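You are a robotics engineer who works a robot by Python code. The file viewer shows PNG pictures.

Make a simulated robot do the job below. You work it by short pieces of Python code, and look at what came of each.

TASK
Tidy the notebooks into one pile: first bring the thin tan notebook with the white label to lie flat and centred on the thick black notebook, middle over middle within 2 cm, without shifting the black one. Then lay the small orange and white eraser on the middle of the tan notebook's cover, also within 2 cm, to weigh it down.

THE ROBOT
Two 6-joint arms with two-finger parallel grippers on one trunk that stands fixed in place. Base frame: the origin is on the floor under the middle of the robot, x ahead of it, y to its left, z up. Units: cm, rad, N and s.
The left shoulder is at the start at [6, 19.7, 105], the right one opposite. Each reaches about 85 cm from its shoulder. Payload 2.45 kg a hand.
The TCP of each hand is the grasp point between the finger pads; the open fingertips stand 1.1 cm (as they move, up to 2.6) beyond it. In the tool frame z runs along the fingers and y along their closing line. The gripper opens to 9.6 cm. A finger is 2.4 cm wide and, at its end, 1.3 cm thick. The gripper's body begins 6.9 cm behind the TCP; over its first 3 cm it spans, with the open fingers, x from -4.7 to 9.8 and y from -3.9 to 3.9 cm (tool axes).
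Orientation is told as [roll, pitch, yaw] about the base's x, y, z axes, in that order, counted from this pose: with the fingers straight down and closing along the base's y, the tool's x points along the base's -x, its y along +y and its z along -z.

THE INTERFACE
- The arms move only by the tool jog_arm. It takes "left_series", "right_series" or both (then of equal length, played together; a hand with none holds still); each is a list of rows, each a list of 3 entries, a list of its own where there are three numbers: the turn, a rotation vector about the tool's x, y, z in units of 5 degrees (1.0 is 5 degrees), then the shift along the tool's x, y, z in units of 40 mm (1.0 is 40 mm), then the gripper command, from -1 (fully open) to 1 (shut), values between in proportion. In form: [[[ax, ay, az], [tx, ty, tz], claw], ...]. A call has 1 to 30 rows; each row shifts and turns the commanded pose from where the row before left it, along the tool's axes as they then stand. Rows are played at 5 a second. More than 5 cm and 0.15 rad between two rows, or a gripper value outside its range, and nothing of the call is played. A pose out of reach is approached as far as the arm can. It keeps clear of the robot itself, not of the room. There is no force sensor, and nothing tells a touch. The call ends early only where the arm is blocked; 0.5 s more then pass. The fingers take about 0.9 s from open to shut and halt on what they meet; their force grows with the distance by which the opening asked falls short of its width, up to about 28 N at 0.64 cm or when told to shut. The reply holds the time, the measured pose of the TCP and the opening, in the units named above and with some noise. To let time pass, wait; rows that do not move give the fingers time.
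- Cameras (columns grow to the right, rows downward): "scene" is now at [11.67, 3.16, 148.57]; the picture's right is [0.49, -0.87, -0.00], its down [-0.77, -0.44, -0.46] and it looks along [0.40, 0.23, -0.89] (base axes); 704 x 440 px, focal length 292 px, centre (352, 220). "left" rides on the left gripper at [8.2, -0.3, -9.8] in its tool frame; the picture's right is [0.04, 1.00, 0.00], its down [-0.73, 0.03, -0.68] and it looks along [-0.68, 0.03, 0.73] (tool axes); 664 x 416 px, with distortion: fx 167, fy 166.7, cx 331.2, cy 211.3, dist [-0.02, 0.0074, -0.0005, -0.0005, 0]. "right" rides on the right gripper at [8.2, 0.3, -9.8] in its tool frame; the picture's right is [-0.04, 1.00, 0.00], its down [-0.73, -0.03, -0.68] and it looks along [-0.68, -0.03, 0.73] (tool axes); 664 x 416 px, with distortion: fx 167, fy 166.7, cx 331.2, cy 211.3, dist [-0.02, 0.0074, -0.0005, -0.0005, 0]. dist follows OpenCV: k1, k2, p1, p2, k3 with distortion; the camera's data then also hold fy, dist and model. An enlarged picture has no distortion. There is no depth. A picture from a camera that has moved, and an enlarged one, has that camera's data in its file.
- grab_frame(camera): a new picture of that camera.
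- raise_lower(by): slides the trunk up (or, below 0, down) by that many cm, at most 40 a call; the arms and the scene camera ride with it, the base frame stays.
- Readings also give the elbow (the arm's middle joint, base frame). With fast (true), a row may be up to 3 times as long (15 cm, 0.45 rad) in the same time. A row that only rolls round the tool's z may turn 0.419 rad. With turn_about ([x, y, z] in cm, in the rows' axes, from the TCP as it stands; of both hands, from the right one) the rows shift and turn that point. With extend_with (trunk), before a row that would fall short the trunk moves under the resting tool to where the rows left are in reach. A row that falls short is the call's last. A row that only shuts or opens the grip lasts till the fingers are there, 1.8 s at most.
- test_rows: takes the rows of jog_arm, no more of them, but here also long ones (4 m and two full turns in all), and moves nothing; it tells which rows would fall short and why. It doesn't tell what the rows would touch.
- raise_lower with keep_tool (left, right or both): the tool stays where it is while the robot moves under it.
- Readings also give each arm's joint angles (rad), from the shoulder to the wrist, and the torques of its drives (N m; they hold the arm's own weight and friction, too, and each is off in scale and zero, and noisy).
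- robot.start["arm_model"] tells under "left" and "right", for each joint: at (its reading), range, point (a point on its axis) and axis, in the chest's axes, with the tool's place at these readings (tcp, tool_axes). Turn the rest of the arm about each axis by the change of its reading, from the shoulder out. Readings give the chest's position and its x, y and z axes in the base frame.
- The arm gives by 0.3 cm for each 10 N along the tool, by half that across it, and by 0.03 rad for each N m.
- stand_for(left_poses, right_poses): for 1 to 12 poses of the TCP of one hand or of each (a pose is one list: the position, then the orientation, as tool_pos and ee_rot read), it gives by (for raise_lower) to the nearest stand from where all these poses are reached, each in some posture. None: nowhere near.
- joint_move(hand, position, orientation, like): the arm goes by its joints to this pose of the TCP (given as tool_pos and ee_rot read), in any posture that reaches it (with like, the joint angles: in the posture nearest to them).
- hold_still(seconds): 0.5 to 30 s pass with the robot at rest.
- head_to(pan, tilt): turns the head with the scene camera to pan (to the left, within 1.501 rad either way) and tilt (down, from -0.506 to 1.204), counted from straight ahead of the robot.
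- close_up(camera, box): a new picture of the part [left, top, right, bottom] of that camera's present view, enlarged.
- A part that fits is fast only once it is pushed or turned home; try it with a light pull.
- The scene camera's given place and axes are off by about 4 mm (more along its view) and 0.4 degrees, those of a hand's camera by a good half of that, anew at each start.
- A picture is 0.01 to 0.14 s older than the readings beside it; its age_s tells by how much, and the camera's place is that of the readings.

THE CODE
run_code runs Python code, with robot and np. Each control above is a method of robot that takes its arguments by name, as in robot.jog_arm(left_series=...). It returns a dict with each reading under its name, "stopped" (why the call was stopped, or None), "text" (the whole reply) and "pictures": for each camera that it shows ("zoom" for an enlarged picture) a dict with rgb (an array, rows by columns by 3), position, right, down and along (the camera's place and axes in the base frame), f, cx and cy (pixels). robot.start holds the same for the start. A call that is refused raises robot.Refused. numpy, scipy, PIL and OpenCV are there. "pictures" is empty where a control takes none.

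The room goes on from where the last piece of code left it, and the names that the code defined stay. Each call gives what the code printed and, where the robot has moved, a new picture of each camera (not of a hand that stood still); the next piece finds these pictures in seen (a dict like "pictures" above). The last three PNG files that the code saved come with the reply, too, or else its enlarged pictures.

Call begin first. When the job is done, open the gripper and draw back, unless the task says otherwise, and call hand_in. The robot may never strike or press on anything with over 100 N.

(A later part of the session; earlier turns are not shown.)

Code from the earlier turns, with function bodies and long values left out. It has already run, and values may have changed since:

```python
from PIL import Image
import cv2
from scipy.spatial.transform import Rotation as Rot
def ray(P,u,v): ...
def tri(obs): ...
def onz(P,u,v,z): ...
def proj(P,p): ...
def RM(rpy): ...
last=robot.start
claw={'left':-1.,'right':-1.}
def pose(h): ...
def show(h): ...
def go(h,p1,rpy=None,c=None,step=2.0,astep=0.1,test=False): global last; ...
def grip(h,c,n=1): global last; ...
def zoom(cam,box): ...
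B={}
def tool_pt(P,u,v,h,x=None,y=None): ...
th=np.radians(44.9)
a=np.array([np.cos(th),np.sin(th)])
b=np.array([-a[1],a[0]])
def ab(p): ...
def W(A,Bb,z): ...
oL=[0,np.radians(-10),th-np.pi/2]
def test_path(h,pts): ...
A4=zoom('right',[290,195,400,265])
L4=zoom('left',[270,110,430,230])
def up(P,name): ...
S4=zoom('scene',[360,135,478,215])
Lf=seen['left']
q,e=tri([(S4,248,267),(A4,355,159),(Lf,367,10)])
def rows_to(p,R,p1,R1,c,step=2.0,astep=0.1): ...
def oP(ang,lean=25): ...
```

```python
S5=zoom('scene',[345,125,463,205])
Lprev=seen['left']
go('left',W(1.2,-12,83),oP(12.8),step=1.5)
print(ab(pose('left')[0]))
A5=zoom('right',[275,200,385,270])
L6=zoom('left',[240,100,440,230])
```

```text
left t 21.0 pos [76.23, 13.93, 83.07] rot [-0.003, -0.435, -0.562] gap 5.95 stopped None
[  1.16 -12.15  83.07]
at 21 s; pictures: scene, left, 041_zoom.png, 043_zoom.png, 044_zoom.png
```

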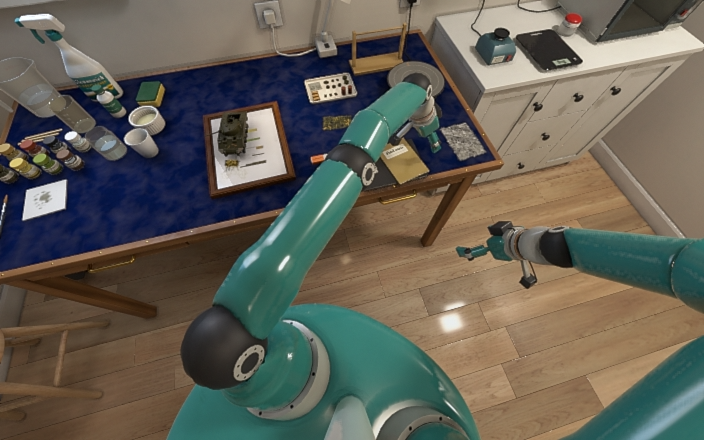

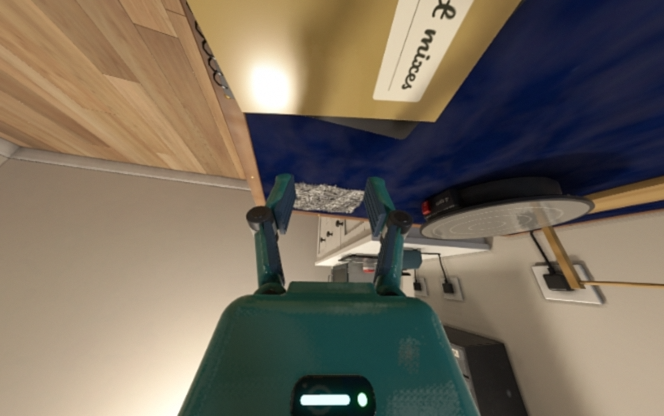

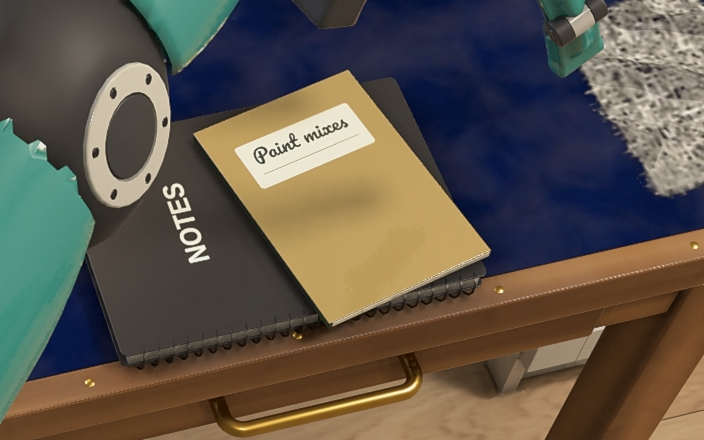

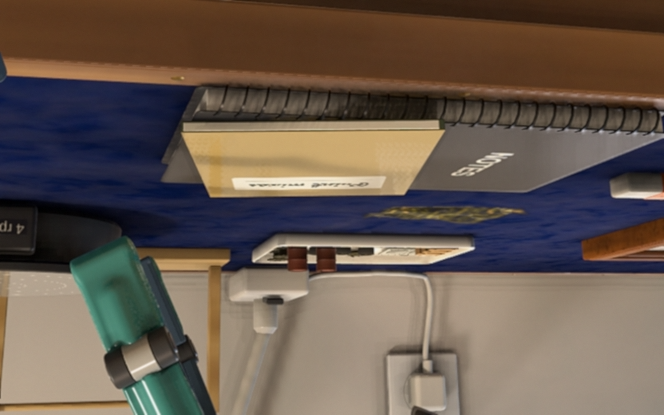

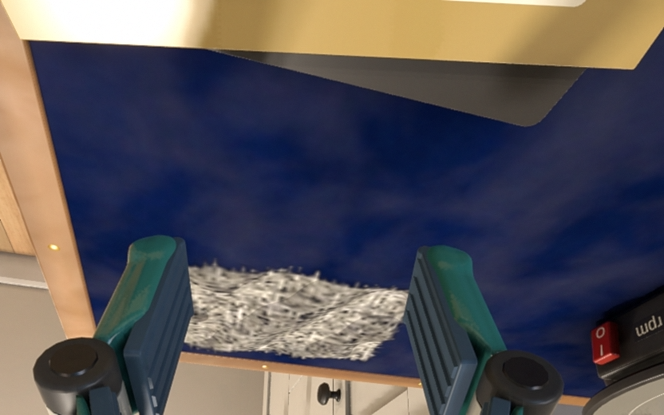

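```python
p,R=pose('left')
for uvL,uvA in (((150,237),(128,237)),((178,238),(150,257)),((440,246),(150,257))):
    q,e=tri([(L6,*uvL),(A5,*uvA)]);print('tip',ab(q),R.T@(q-p),e)
print([tool_pt(L6,u,v,'left',x=x) for u,v in ((180,238),(420,247)) for x in (1.2,1.0)])
print('A5 tips on y planes',[tool_pt(A5,u,v,'left',y=-3.6) for u,v in ((128,236),(69,263))])
T2={}
T2['NR']=tri([(S5,491,250),(A5,182,132),(L6,20,40),(L4,395,254)])
T2['FR']=tri([(S5,349,70),(A5,210,197),(L6,634,69),(Lprev,427,69)])
T2['FL']=tri([(S5,194,132),(A5,405,195),(A4,317,225)])
T2['NL']=tri([(S5,331,323),(A5,445,129),(Lf,367,10)])
for k,v in T2.items():print(k,ab(v[0]),v[1])
print('centre',ab(np.mean([v[0] for v in T2.values()],0)))
q,e=tri([(S5,396,76),(A5,160,182),(L6,535,128)]);print('black FR',ab(q),e)
Image.fromarray(cv2.resize(A5['rgb'][60:220,150:470],None,fx=3,fy=3,interpolation=cv2.INTER_CUBIC)).save('e.png')
```

```text
tip [ -2.65 -12.72  80.76] [ 1.24 -3.83  1.98] [0.03 0.03]
tip [ -1.92 -11.7   81.42] [ 1.72 -2.9   1.03] [0.1 0.1]
tip [  4.59 -11.17  80.69] [1.18 3.57 2.07] [0.06 0.06]
[array([ 1.2 , -3.11,  2.1 ]), array([ 1.  , -3.19,  2.44]), array([1.2 , 3.05, 2.07]), array([1.  , 3.14, 2.41])]
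A5 tips on y planes [array([ 1.21, -3.6 ,  2.05]), array([-1.36, -3.6 ,  2.07])]
NR [ -6.19 -11.04  76.97] [0.18 0.15 0.1  0.08]
FR [ 8.14 -7.81 77.06] [0.22 0.06 0.12 0.11]
FL [ 5.75  2.36 77.14] [0.04 0.02 0.04]
NL [-8.53 -0.87 77.04] [0.12 0.07 0.09]
centre [-0.21 -4.34 77.05]
black FR [  7.46 -10.59  76.45] [0.22 0.06 0.21]
at 21 s; pictures: e.png
```

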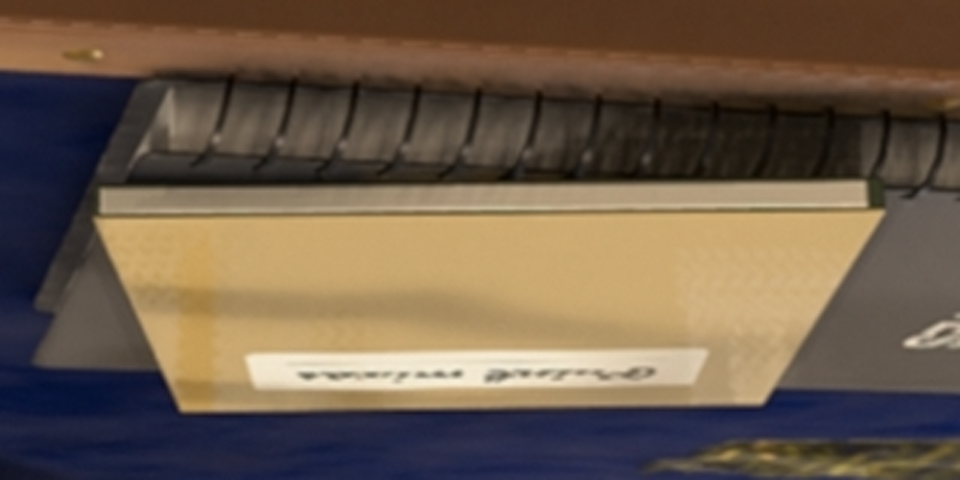

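```python
go('left',W(1.35,-10.8,79.7),oP(12.8),step=1.0)
print(ab(pose('left')[0]),last['left_joint torques'])
A6=zoom('right',[280,200,360,250])
L7=zoom('left',[240,130,440,230])
```

```text
left t 22.4 pos [75.52, 15.13, 79.76] rot [-0.003, -0.436, -0.563] gap 5.95 stopped None
[  1.5  -10.8   79.76] [-9.07, -20.0, 1.53, -8.16, 0.08, -0.27, 0.3]
at 22 s; pictures: scene, left, 047_zoom.png, 048_zoom.png
```

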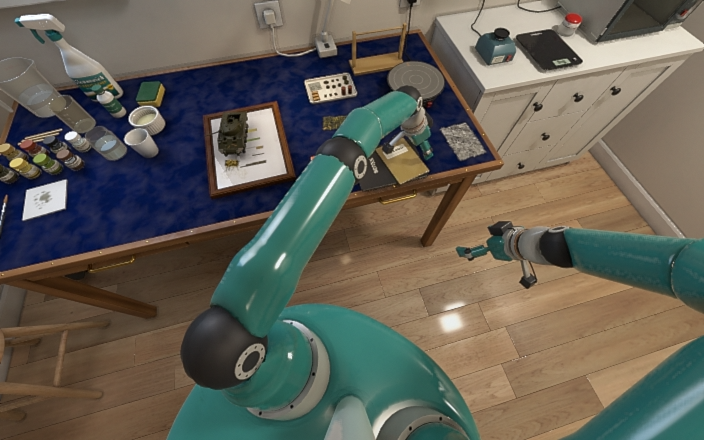

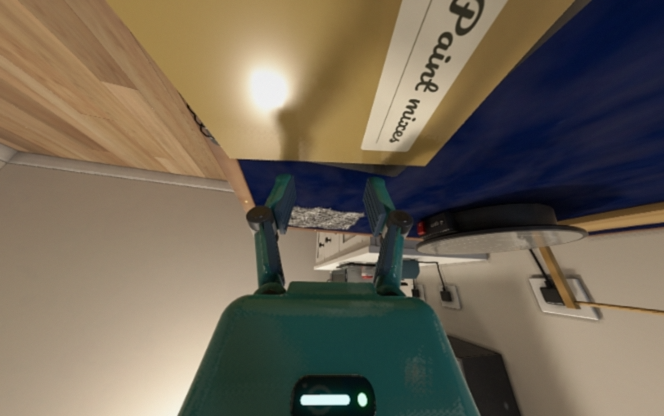

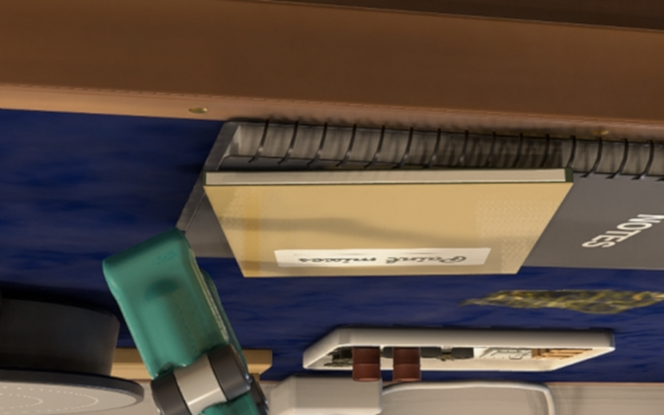

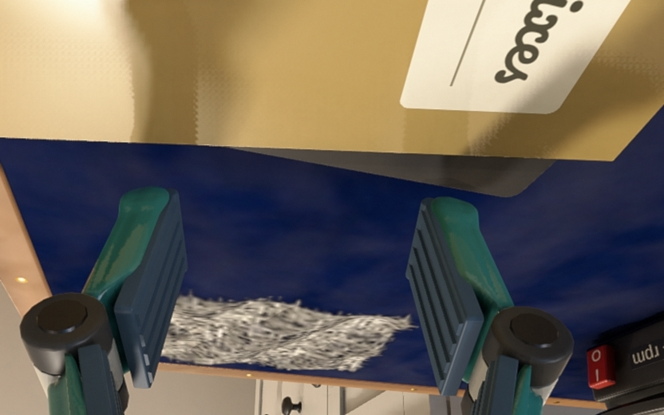

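```python
def rel(h,d,n=1,rv=(0,0,0),extra=0):
    global last
    p,R=pose(h)
    t=R.T@(np.array(d,float)/n);r=R.T@np.array(rv,float)/n
    rows=[[(r/np.radians(5)).tolist(),(t/4).tolist(),float(claw[h])]]*n+[[[0,0,0],[0,0,0],float(claw[h])]]*extra
    last=robot.jog_arm(**{h+'_series':rows});return last
log=[]
z0=pose('left')[0][2]
rel('left',[0,0,-0.3]);cz=z0-0.3
for i in range(9):
    p=pose('left')[0];tq=last['left_joint torques']
    print(round(cz,2),ab(p),last['left_ee_rot'],tq,last['left_finger_gap'])
    if p[2]-cz>0.17 or tq[1]>-17.3 or cz<78.75:break
    rel('left',[0,0,-0.09]);cz-=0.09
A7=zoom('right',[280,200,360,250])
L8=zoom('left',[240,130,440,230])
```

```text
79.46 [  1.48 -10.6   79.46] [-0.003, -0.435, -0.562] [-8.7, -20.19, 1.56, -7.85, 0.2, -0.45, 0.2] 5.95
79.37 [  1.53 -10.79  79.15] [-0.003, -0.435, -0.562] [-9.22, -20.21, 1.62, -7.98, 0.09, -0.48, 0.31] 5.95
79.28 [  1.53 -10.8   79.17] [-0.003, -0.435, -0.564] [-8.94, -20.04, 1.54, -8.2, 0.17, -0.35, 0.24] 5.95
79.19 [  1.58 -10.75  79.14] [-0.003, -0.435, -0.562] [-8.52, -19.98, 1.58, -7.95, 0.13, -0.47, 0.25] 5.95
79.1 [  1.56 -10.73  79.02] [-0.003, -0.435, -0.562] [-9.22, -20.18, 1.69, -7.79, 0.13, -0.45, 0.3] 5.95
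79.01 [  1.52 -10.74  78.93] [-0.003, -0.435, -0.564] [-9.0, -19.93, 1.51, -7.91, 0.16, -0.38, 0.25] 5.95
78.92 [  1.52 -10.61  78.9 ] [-0.003, -0.435, -0.564] [-8.5, -20.1, 1.61, -7.72, 0.15, -0.46, 0.24] 5.95
78.83 [  1.54 -10.82  78.82] [-0.001, -0.436, -0.562] [-8.39, -18.53, 1.64, -8.06, 0.08, -0.44, 0.27] 5.95
78.74 [  1.53 -10.82  78.81] [0.002, -0.438, -0.566] [-6.98, -18.01, 1.66, -6.56, -0.03, 0.11, 0.31] 5.95
at 27 s; pictures: scene, left, 059_zoom.png, 060_zoom.png
```

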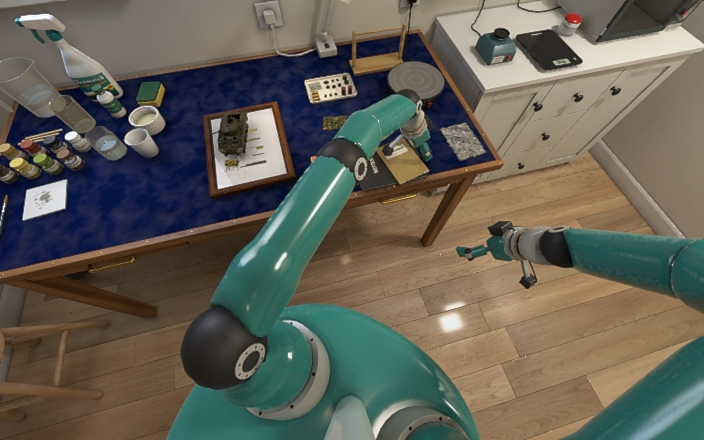

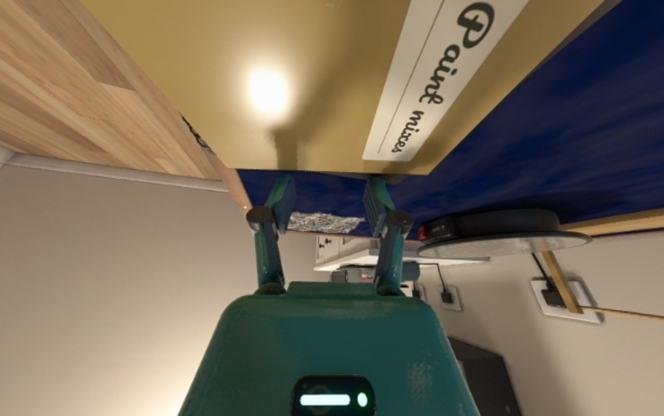

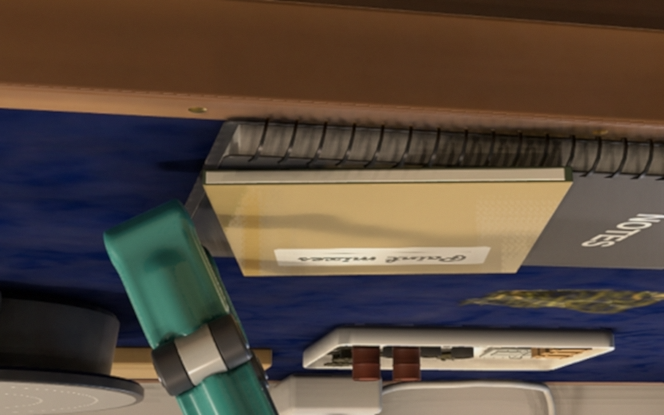

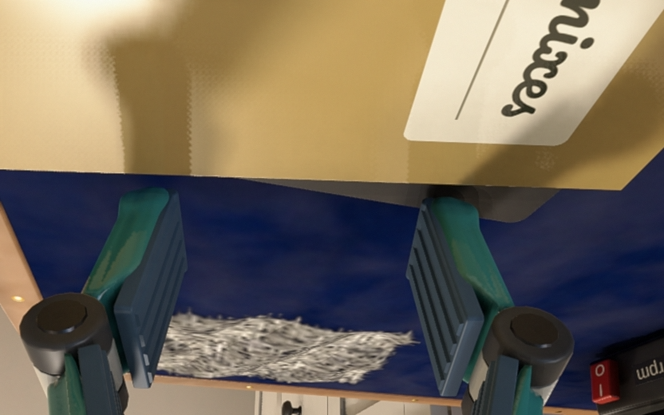

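```python
rel('left',[0,0,0.3],extra=1)
def rd():
    global last
    p=pose('left')[0];print(ab(p),last['left_ee_rot'],last['left_joint torques'],last['stopped']);return p
rd()
for i in range(2):
    last=robot.hold_still(seconds=0.5);rd()
def V(da,db,dz=0): return np.array([*(da*a+db*b),dz])
for i in range(3):
    z=pose('left')[0][2]
    rel('left',V(-0.11,0.49,np.clip(0.5*(79.02-z),-0.05,0.08)),n=2);rd()
A8=zoom('right',[280,200,360,250])
L9=zoom('left',[220,110,450,230])
```

```text
[  1.45 -10.75  78.99] [-0.003, -0.436, -0.565] [-8.97, -19.7, 1.69, -8.31, 0.25, -0.28, 0.27] None
[  1.47 -10.77  79.01] [-0.003, -0.436, -0.563] [-8.84, -19.76, 1.55, -8.16, 0.18, -0.38, 0.25] None
[  1.47 -10.77  79.01] [-0.003, -0.436, -0.563] [-8.95, -19.61, 1.59, -8.1, 0.17, -0.39, 0.25] None
[  1.35 -10.16  79.06] [-0.003, -0.435, -0.564] [-8.74, -19.7, 1.81, -8.41, 0.24, -0.29, 0.21] None
[ 1.28 -9.64 79.05] [-0.005, -0.435, -0.564] [-8.66, -19.71, 1.65, -7.69, 0.09, -0.45, 0.28] None
[ 1.15 -9.25 79.02] [-0.005, -0.435, -0.564] [-8.18, -18.73, 1.62, -7.64, 0.04, -0.29, 0.27] None
at 31 s; pictures: scene, left, 068_zoom.png, 069_zoom.png
```

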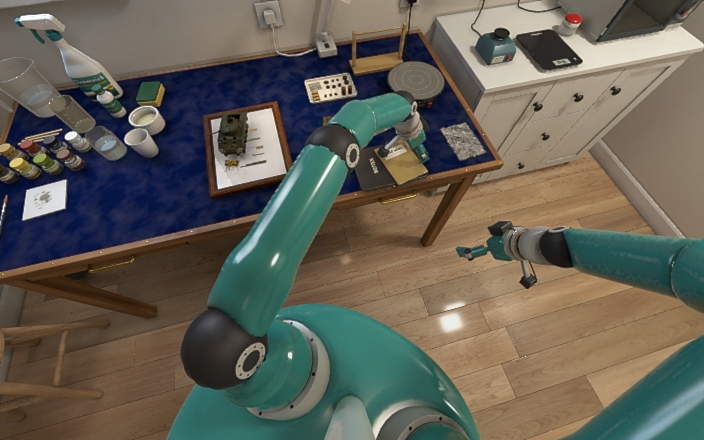

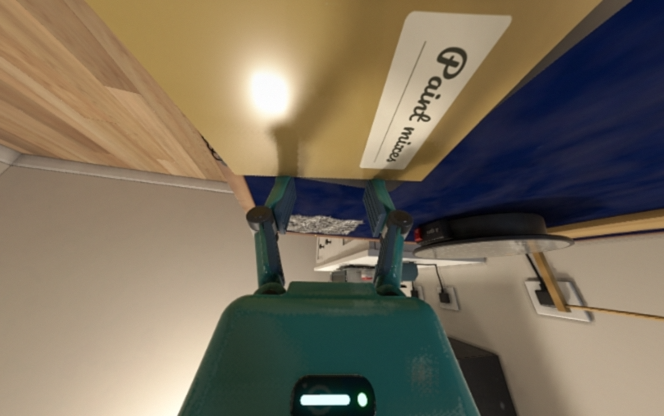

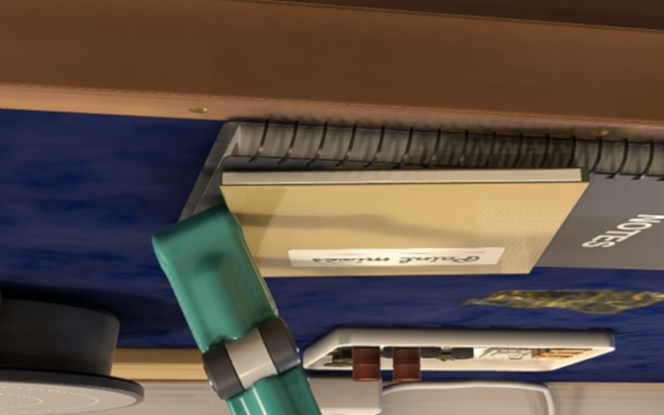

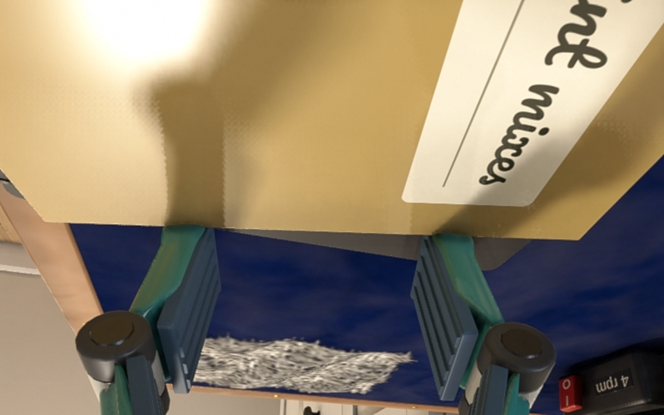

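```python
for i in range(3):
    z=pose('left')[0][2]
    rel('left',V(-0.15,0.62,np.clip(0.6*(79.05-z),-0.02,0.08)),n=3,rv=(0,0,-np.radians(12.8/6)));rd()
A9=zoom('right',[280,200,360,250])
L10=zoom('left',[220,110,450,230])
```

```text
[ 1.17 -8.58 78.94] [-0.003, -0.433, -0.6] [-8.37, -18.67, 1.44, -7.63, 0.18, -0.33, 0.25] None
[ 0.74 -8.08 78.97] [0.002, -0.436, -0.635] [-8.33, -19.25, 1.58, -7.53, 0.19, -0.38, 0.2] None
[ 0.66 -7.5  79.17] [-0.002, -0.435, -0.672] [-8.32, -19.2, 1.66, -7.44, 0.23, -0.33, 0.2] None
at 34 s; pictures: scene, left, 074_zoom.png, 075_zoom.png
```

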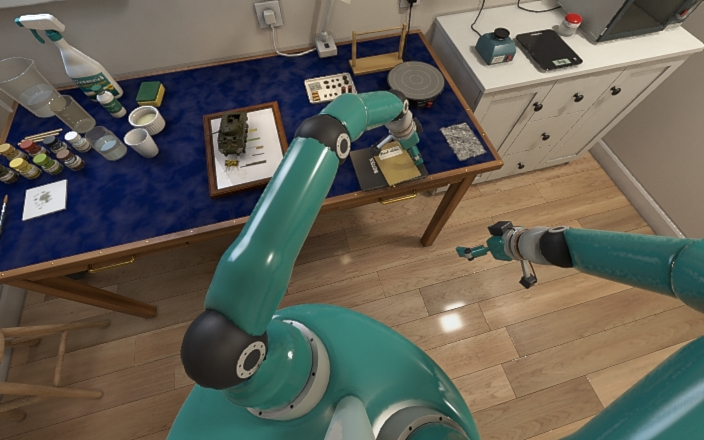

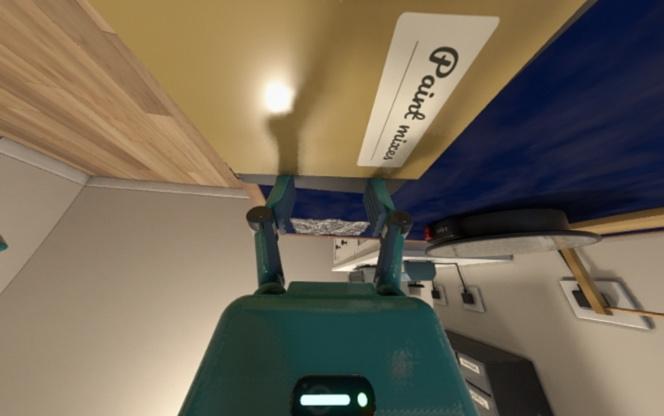

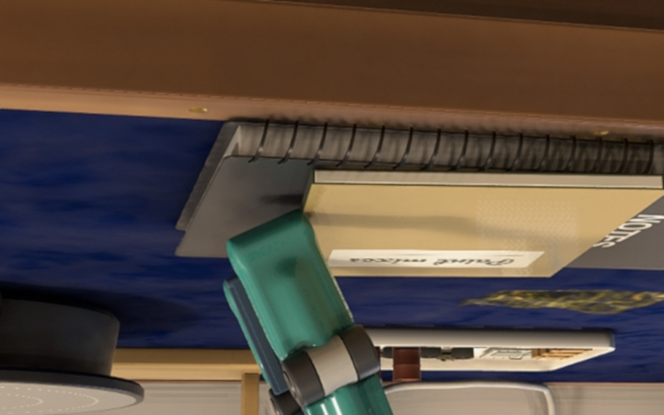

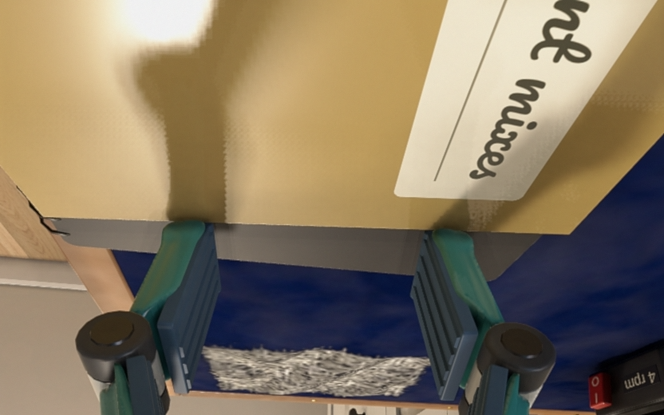

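```python
def tanpose(NR,FR,NL=None):
    NR=ab(NR)[:2];FR=ab(FR)[:2];t=(FR-NR)/np.linalg.norm(FR-NR);n=np.array([-t[1],t[0]])
    print('NR',NR,'FR',FR,'centre',(NR+FR)/2+5.2*n,'angle',np.degrees(np.arctan2(t[1],t[0])))
q1,e1=tri([(A9,313,183),(L10,42,217)]);q2,e2=tri([(A9,322,276),(L10,570,234)])
print(q1,e1,q2,e2)
tanpose(onz(L10,42,217,77.0),onz(L10,570,234,77.0))
rel('left',[0,0,-0.1]);rd()
for i in range(2):
    z=pose('left')[0][2]
    rel('left',V(-0.15,0.64,np.clip(0.4*(79.04-z),-0.04,0.05)),n=3,rv=(0,0,-np.radians(12.8/6)));rd()
A10=zoom('right',[295,200,385,256])
L11=zoom('left',[220,110,450,230])
```

```text
[67.61 11.07 77.07] [0.05 0.05] [75.36 22.86 77.48] [0.28 0.28]
NR [-7.01 -8.13] FR [ 7.71 -6.29] centre [-0.29 -2.05] angle 7.095928562569026
[ 0.64 -7.42 79.08] [0.0, -0.435, -0.672] [-8.35, -18.51, 1.59, -7.86, 0.14, -0.22, 0.21] None
[ 0.48 -6.62 79.04] [-0.002, -0.435, -0.71] [-8.12, -18.77, 1.55, -7.37, 0.18, -0.18, 0.2] None
[ 0.46 -6.04 79.  ] [-0.004, -0.431, -0.746] [-7.88, -18.99, 1.56, -7.18, 0.11, -0.27, 0.23] None
at 36 s; pictures: scene, left, 080_zoom.png, 081_zoom.png
```

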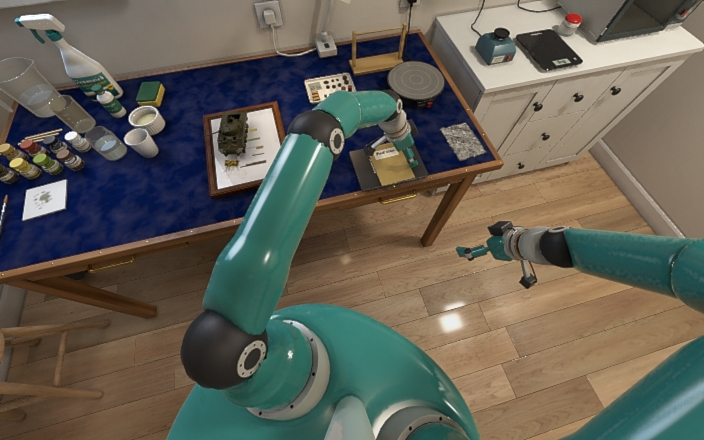

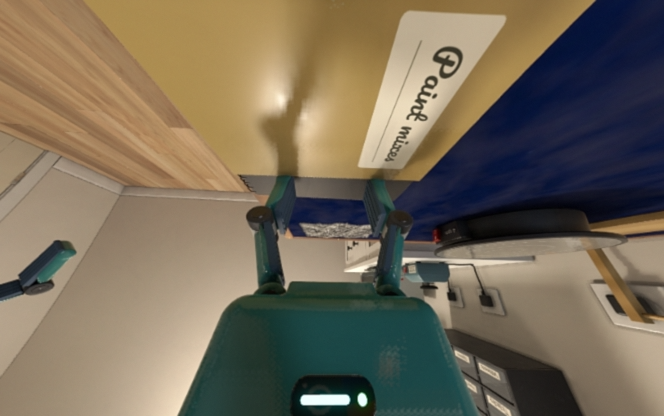

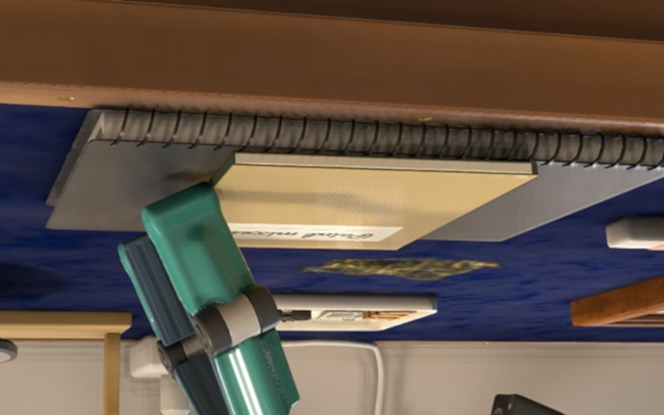

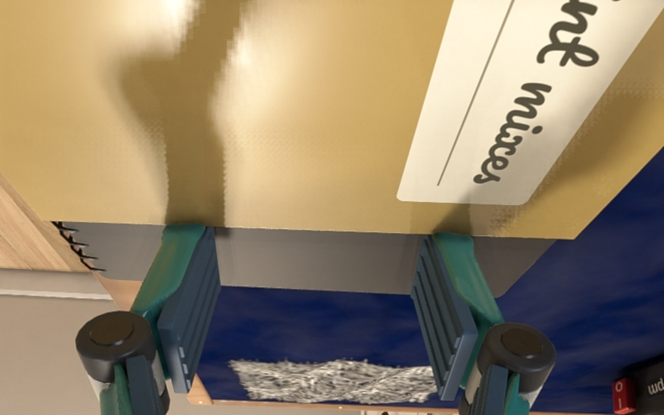

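```python
tanpose(onz(L11,47,220,77.0),onz(L11,575,239,77.0))
rel('left',V(0.03,0.62,0.03),n=3,rv=(0,0,-np.radians(2.6)));rd()
rel('left',V(0,-0.9,0.35),n=3);rd()
rel('left',V(0,0,8),n=4);rd()
go('left',W(-3,12,98),[0,np.radians(-10),th-np.pi/2],c=-1,step=3)
S6=zoom('scene',[335,125,453,205])
A11=zoom('right',[290,195,400,265])
```

```text
NR [-6.86 -5.84] FR [ 7.51 -5.19] centre [ 0.09 -0.32] angle 2.576854235678443
[ 0.49 -5.42 79.06] [0.004, -0.435, -0.795] [-8.66, -19.21, 1.68, -7.3, 0.15, -0.31, 0.29] None
[ 0.48 -6.37 79.39] [0.006, -0.433, -0.795] [-8.35, -19.24, 1.56, -7.35, 0.29, -0.3, 0.21] None
[ 0.56 -6.22 87.37] [0.006, -0.433, -0.795] [-8.33, -18.32, 1.57, -8.14, 0.31, -0.14, 0.2] None
left t 41.2 pos [56.28, 28.12, 97.89] rot [-0.006, -0.183, -0.788] gap 9.58 stopped None
at 41 s; pictures: scene, left, 087_zoom.png, 088_zoom.png
```

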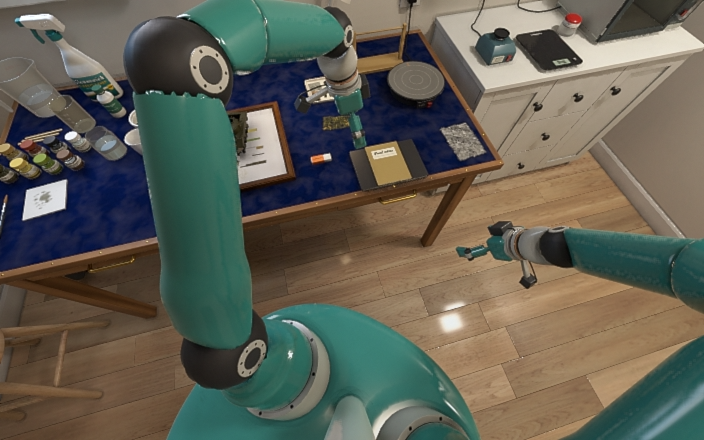

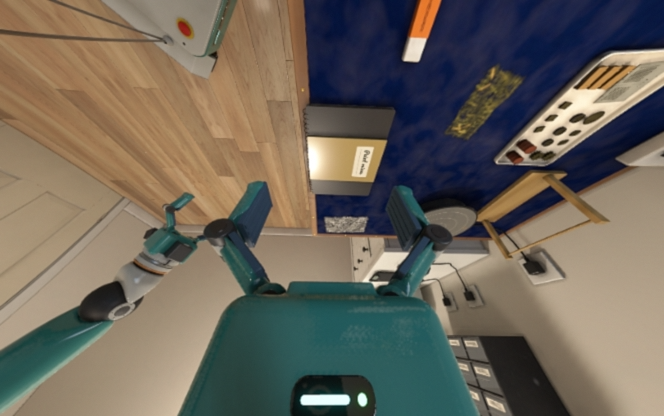

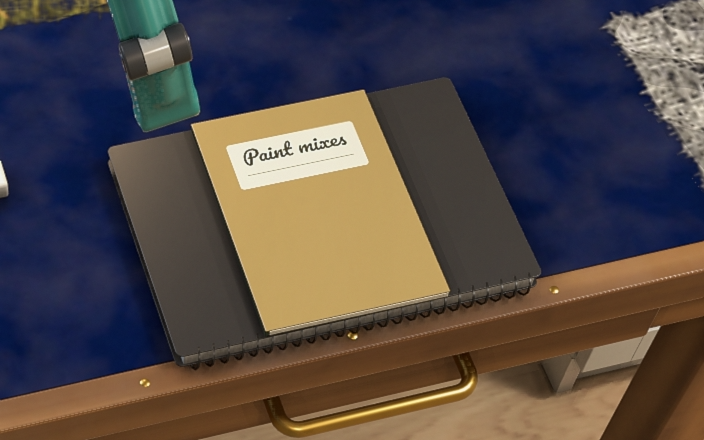

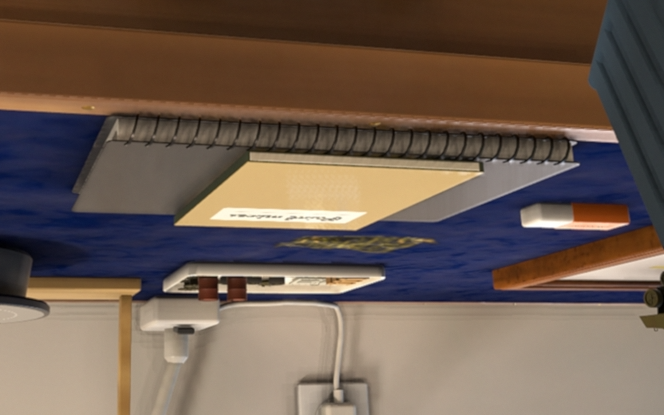

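```python
tc=[onz(S6,u,v,77.0) for u,v in ((192,125),(364,89),(450,292),(268,331))]
bc=[onz(S6,u,v,76.55) for u,v in ((107,146),(451,76),(542,274),(176,357))]
print([ab(x) for x in tc],ab(np.mean(tc,0)));print([ab(x) for x in bc],ab(np.mean(bc,0)))
E1=zoom('scene',[280,125,398,205])
E2=zoom('left',[370,0,480,70])
go('left',[56,38,90],[0,0,th],c=-1,step=3)
E3=zoom('left',[270,150,400,240])
```

```text
[array([ 7.26,  5.28, 77.  ]), array([ 7.2 , -5.18, 77.  ]), array([-7.65, -4.92, 77.  ]), array([-7.45,  5.38, 77.  ])] [-0.16  0.14 77.  ]
[array([ 7.43, 10.31, 76.55]), array([  7.16, -10.66,  76.55]), array([ -7.58, -10.41,  76.55]), array([-7.46, 10.5 , 76.55])] [-0.11 -0.07 76.55]
left t 44.8 pos [55.84, 38.08, 89.97] rot [0.002, 0.003, 0.784] gap 9.58 stopped None
at 45 s; pictures: scene, left, 090_zoom.png, 091_zoom.png, 093_zoom.png
```

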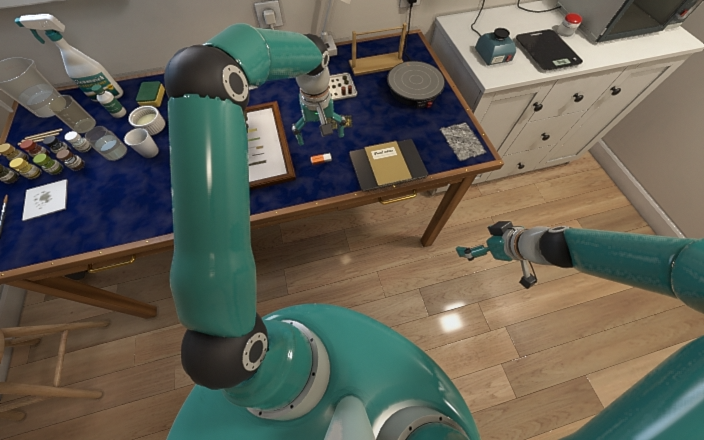

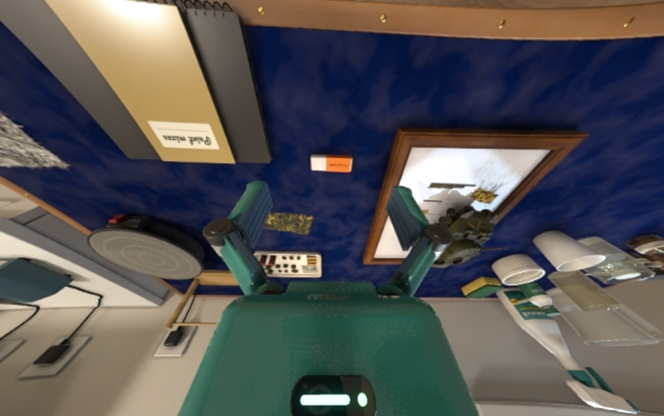

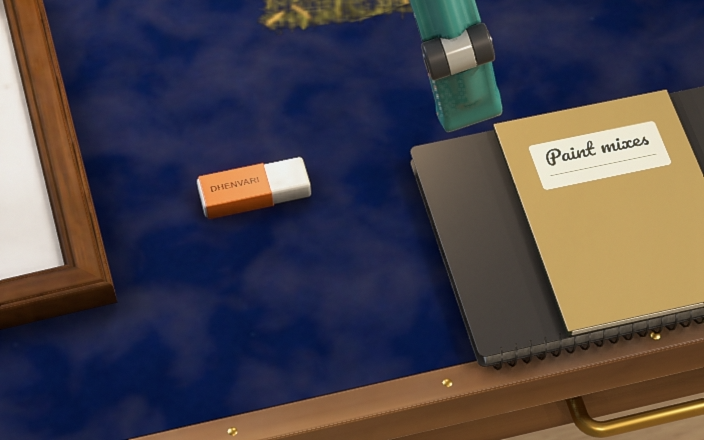

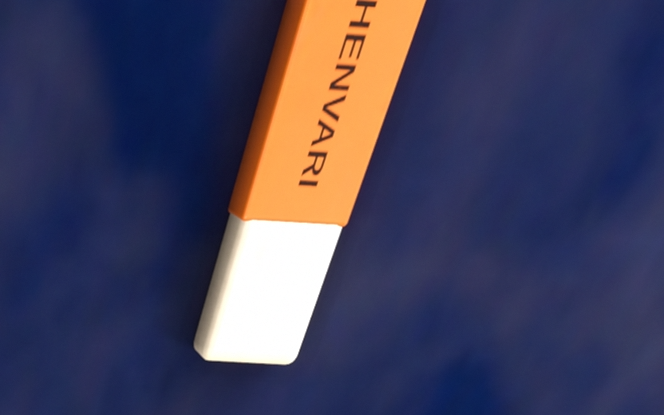

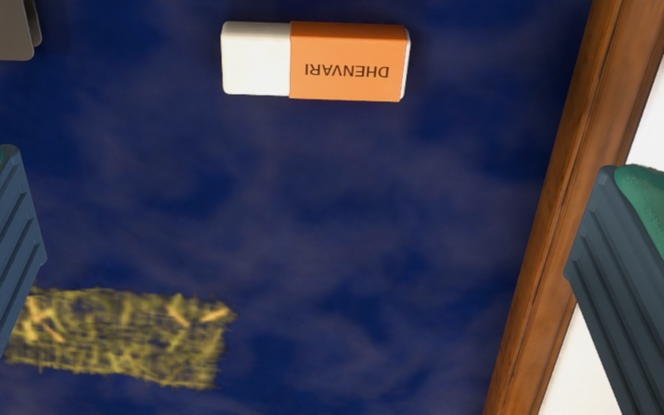

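```python
q1,e=tri([(E1,264,163),(E2,348,226),(E3,289,98)]);print(ab(q1),e)
q2,e=tri([(E1,272,195),(E2,245,220),(E3,291,37)]);print(ab(q2),e)
zt=(q1[2]+q2[2])/2
ec=[onz(E3,u,v,zt) for u,v in ((222,95),(405,101),(411,40),(221,35))]
print([ab(x) for x in ec]);Ec=np.mean(ec,0);print('centre',Ec,ab(Ec))
es=[onz(E1,u,v,zt) for u,v in ((303,156),(196,175),(204,208),(312,187))];print([ab(x) for x in es],ab(np.mean(es,0)))
d=ec[0]+ec[3]-ec[1]-ec[2];eyaw=np.arctan2(d[1],d[0]);print(np.degrees(eyaw))
for lean in (0,8,12):
    o=[0,np.radians(-lean),eyaw]
    test_path('left',[([*Ec[:2],88],o),([*Ec[:2],77.5],o),([*Ec[:2],86],o),(W(0,0,86),o),(W(0,0,79.3),o)])
```

```text
[ 8.86 18.65 76.05] [0.05 0.14 0.1 ]
[ 6.77 18.66 75.71] [0.02 0.11 0.12]
[array([ 8.99, 16.24, 75.88]), array([ 8.99, 22.62, 75.88]), array([ 6.75, 22.55, 75.88]), array([ 6.81, 16.31, 75.88])]
centre [58.7  41.05 75.88] [ 7.89 19.43 75.88]
[array([ 8.9 , 16.3 , 75.88]), array([ 9.17, 22.55, 75.88]), array([ 6.73, 22.59, 75.88]), array([ 6.57, 16.32, 75.88])] [ 7.84 19.44 75.88]
-44.83533947326627
every row is in reach
every row is in reach
every row is in reach
at 45 s; pictures: scene
```

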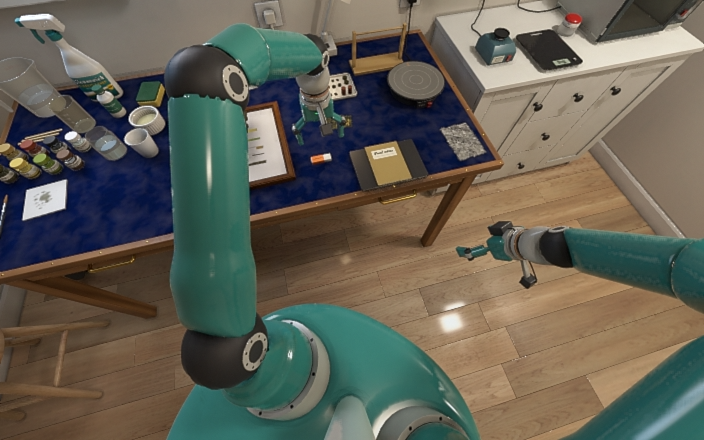

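```python
Ec=np.array([58.62,40.97,76.1]);oE=[0,0,eyaw]
go('left',[*Ec[:2],90],oE,c=0.05,step=3,astep=0.14)
go('left',[*Ec[:2],81.5],oE,step=1.5)
E4=zoom('left',[260,100,410,220])
A12=zoom('right',[350,205,410,255])
```

```text
left t 47.7 pos [58.65, 40.89, 90.06] rot [0.001, 0.004, -0.785] gap 4.54 stopped None
left t 49.4 pos [58.78, 40.78, 81.52] rot [-0.003, -0.005, -0.782] gap 4.54 stopped None
at 49 s; pictures: scene, left, 101_zoom.png, 102_zoom.png
```

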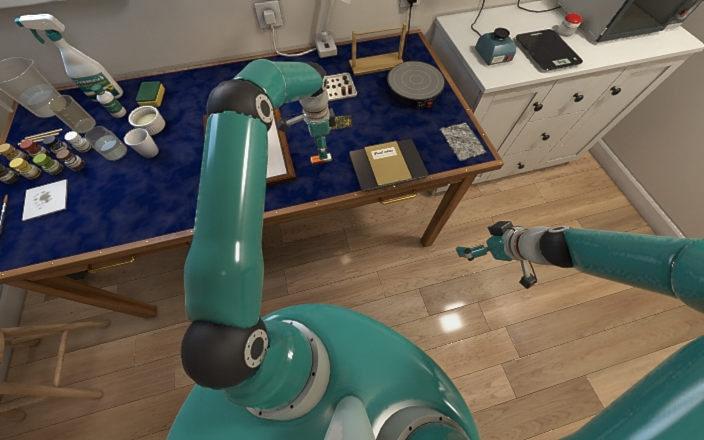

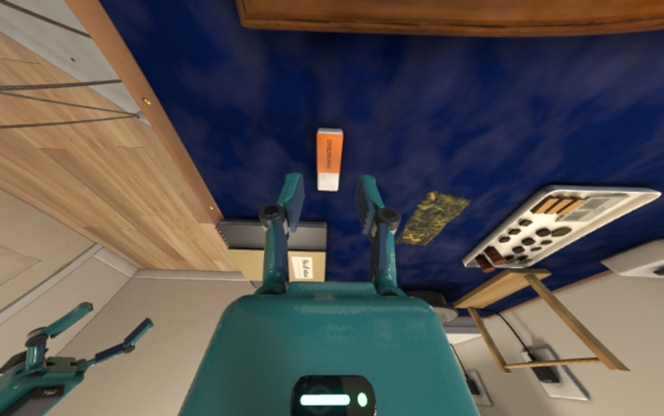

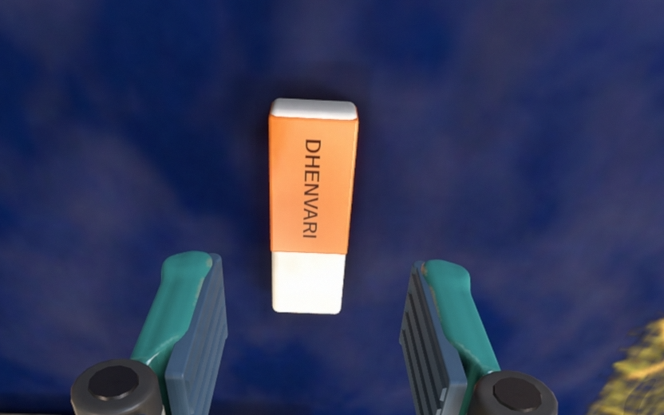

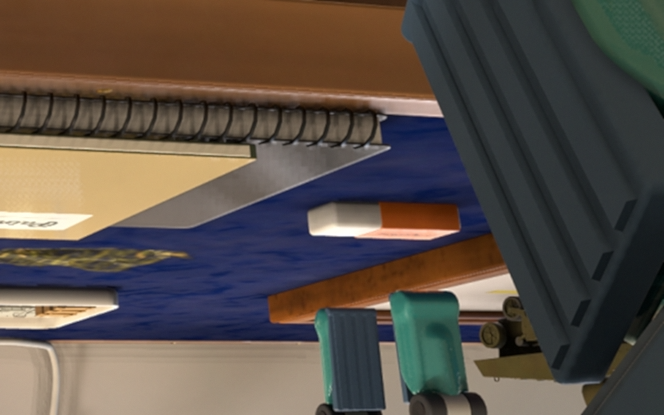

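```python
qt,e=tri([(E4,271,251),(A12,381,229),(E3,291,37)]);print('top near sleeve',ab(qt),e)
print('bottom',ab(onz(A12,381,203,75.0)), 'thickness',26/A12['f']*np.linalg.norm(qt-A12['position'])/np.cos(np.radians(10)))
print('tip',tool_pt(E4,220,254,'left',x=1.2),tool_pt(E4,417,263,'left',x=1.2),tool_pt(A12,425,291,'left',y=-2.9))
ec=[onz(E4,u,v,76.15) for u,v in ((269,110),(359,113),(342,314),(272,313))];Ec=np.mean(ec,0);print(Ec,[ab(x) for x in ec])
go('left',[*Ec[:2],78.6],oE,step=1.0);rd()
go('left',[*Ec[:2],77.75],oE,step=0.4);rd()
E5=zoom('left',[260,120,410,240])
A13=zoom('right',[350,205,410,255])
```

```text
top near sleeve [ 6.51 18.72 76.39] [0.08 0.06 0.12]
bottom [ 7.75 19.78 75.  ] thickness 1.1861781656690182
tip [ 1.2  -2.24  2.21] [1.2  2.45 2.13] [ 0.22 -2.9   2.3 ]
[58.43 40.95 76.15] [array([ 6.48, 22.65, 76.15]), array([ 8.74, 22.68, 76.15]), array([ 8.77, 16.48, 76.15]), array([ 6.49, 16.41, 76.15])]
left t 50.4 pos [58.37, 40.91, 78.49] rot [0.007, 0.002, -0.78] gap 4.54 stopped None
[ 7.55 19.56 78.49] [0.007, 0.002, -0.78] [-7.61, -18.05, 1.62, -6.72, -0.18, 0.07, 0.29] None
left t 51.1 pos [58.5, 41.07, 77.97] rot [-0.005, -0.004, -0.781] gap 4.54 stopped None
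[ 7.76 19.59 77.97] [-0.005, -0.004, -0.781] [-7.24, -18.1, 1.7, -6.99, -0.02, 0.09, 0.2] None
at 51 s; pictures: scene, left, 106_zoom.png, 107_zoom.png
```

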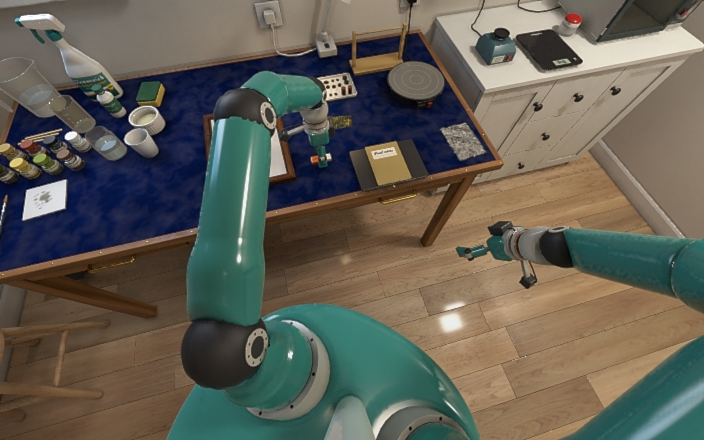

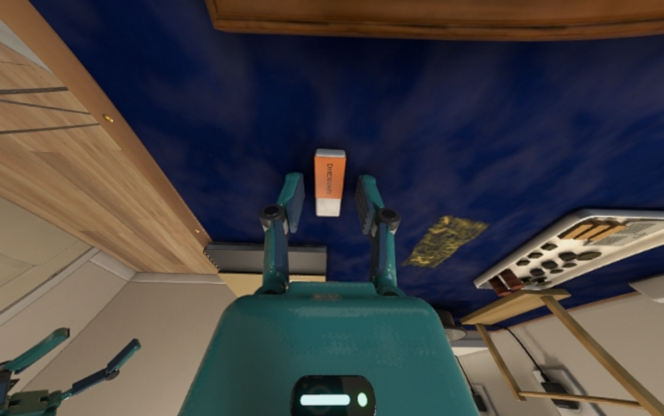

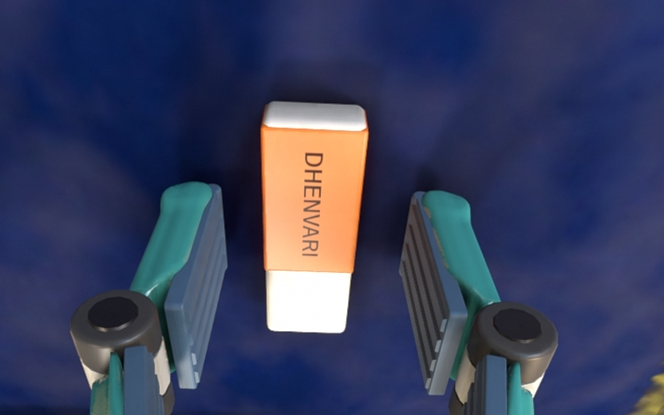

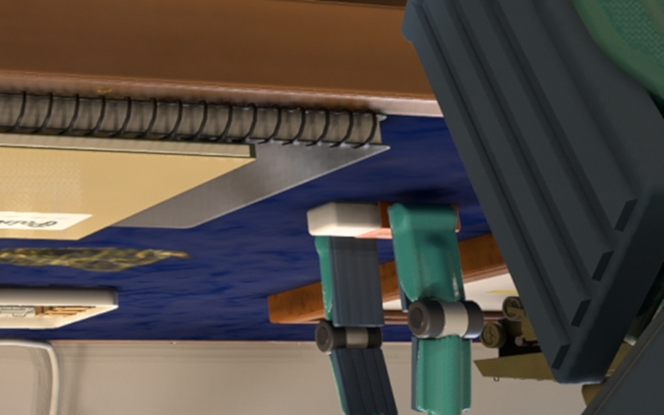

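```python
rel('left',V(-0.08,0,-0.25),extra=1);rd()
grip('left',0.35);grip('left',0.64,n=3);rd()
last=robot.hold_still(seconds=0.5);zg=rd()[2];print('gap',last['left_finger_gap'])
E6=zoom('left',[260,120,410,240])
rel('left',[0,0,2],n=3);rel('left',[0,0,4.5],n=3);rd();print('gap',last['left_finger_gap'])
E7=zoom('left',[260,120,410,240])
A14=zoom('right',[350,215,410,265])
```

```text
[ 7.74 19.59 77.61] [-0.005, -0.004, -0.781] [-7.76, -18.08, 1.57, -6.54, -0.17, 0.09, 0.31] None
left t 52.4 pos [58.47, 41.08, 77.61] rot [-0.005, -0.004, -0.781] gap 3.16 stopped None
left t 54.0 pos [58.39, 41.12, 77.67] rot [-0.007, 0.0, -0.782] gap 2.19 stopped None
[ 7.72 19.7  77.67] [-0.007, 0.0, -0.782] [-7.43, -18.15, 1.61, -7.19, -0.15, 0.23, 0.26] None
[ 7.72 19.69 77.67] [-0.007, 0.0, -0.782] [-7.59, -18.22, 1.72, -6.96, -0.09, 0.16, 0.24] None
gap 2.19
[ 7.66 19.74 84.16] [-0.006, 0.0, -0.782] [-7.55, -17.48, 1.71, -7.58, 0.01, 0.25, 0.2] None
gap 2.19
at 57 s; pictures: scene, left, 113_zoom.png, 116_zoom.png, 117_zoom.png
```

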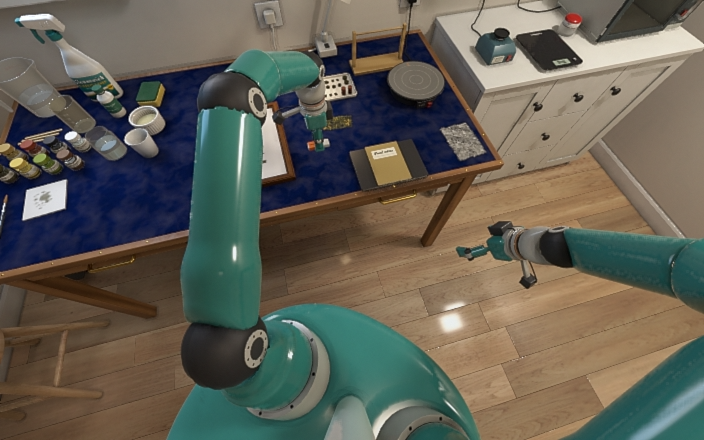

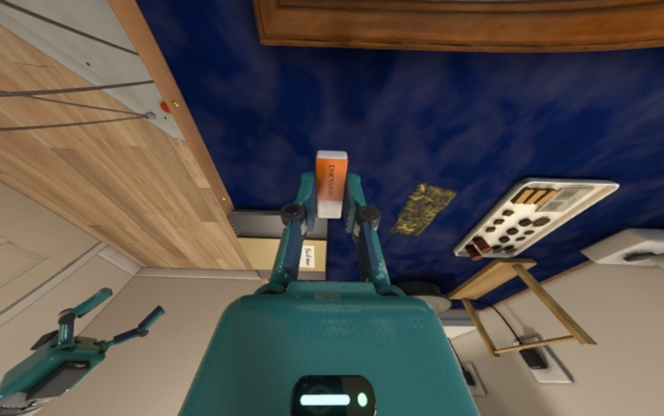

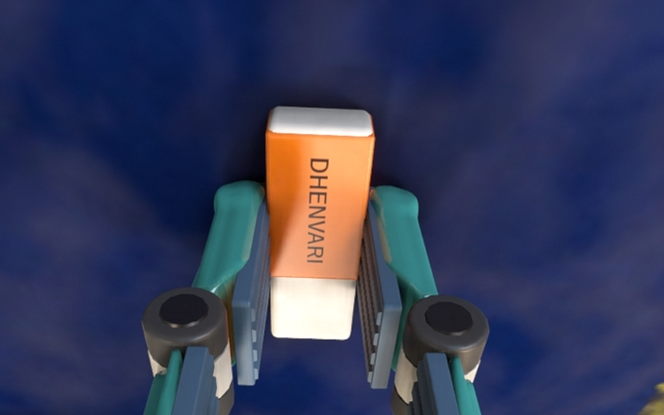

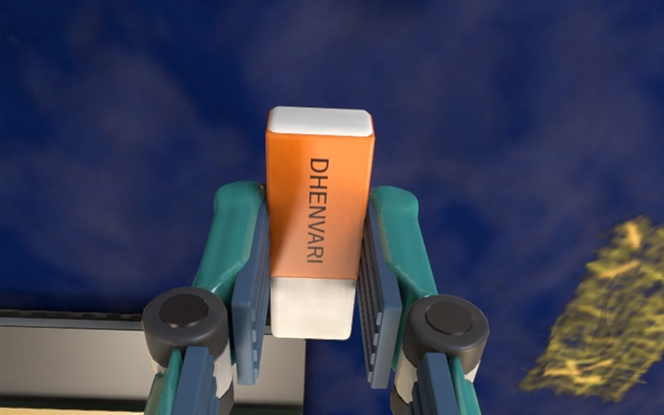

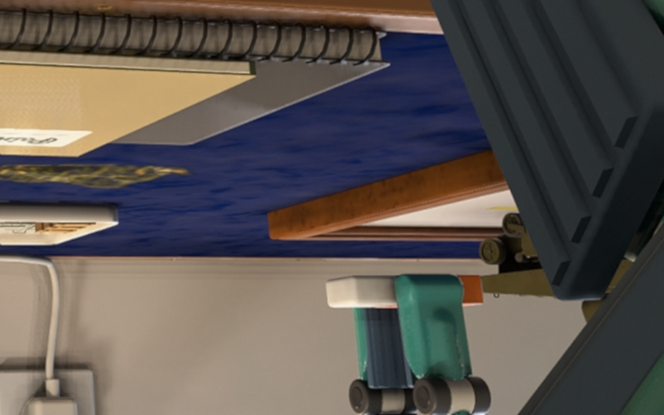

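```python
def tool_z(P,u,v,h,z):
    p,R=pose(h);o,d=ray(P,u,v);o=R.T@(o-p);d=R.T@d
    return o+d*(z-o[2])/d[2]
eo=[tool_z(E7,u,v,'left',1.35) for u,v in ((267,132),(374,136),(351,340),(272,337))];print(eo,np.mean(eo,0))
go('left',W(0,0.2,84),oE,step=2);rd()
go('left',W(0,0.2,81.3),oE,step=1);rd()
Lg=seen['left']
P1=zoom('left',[200,60,460,240])
A15=zoom('right',[300,205,390,261])
S7=zoom('scene',[335,125,453,205])
```

```text
[array([ 3.1 , -1.02,  1.35]), array([3.11, 1.16, 1.35]), array([-2.81,  1.16,  1.35]), array([-2.78, -1.01,  1.35])] [0.16 0.07 1.35]
left t 59.2 pos [66.53, 21.77, 83.91] rot [0.003, 0.001, -0.782] gap 2.19 stopped None
[-0.18  0.25 83.91] [0.003, 0.001, -0.782] [-7.83, -19.49, 1.59, -7.33, -0.03, 0.11, 0.19] None
left t 60.3 pos [66.78, 22.03, 81.22] rot [0.003, 0.0, -0.782] gap 2.19 stopped None
[ 0.18  0.25 81.22] [0.003, 0.0, -0.782] [-8.67, -19.53, 1.6, -7.38, -0.15, 0.08, 0.3] None
at 60 s; pictures: scene, left, 121_zoom.png, 122_zoom.png, 123_zoom.png
```

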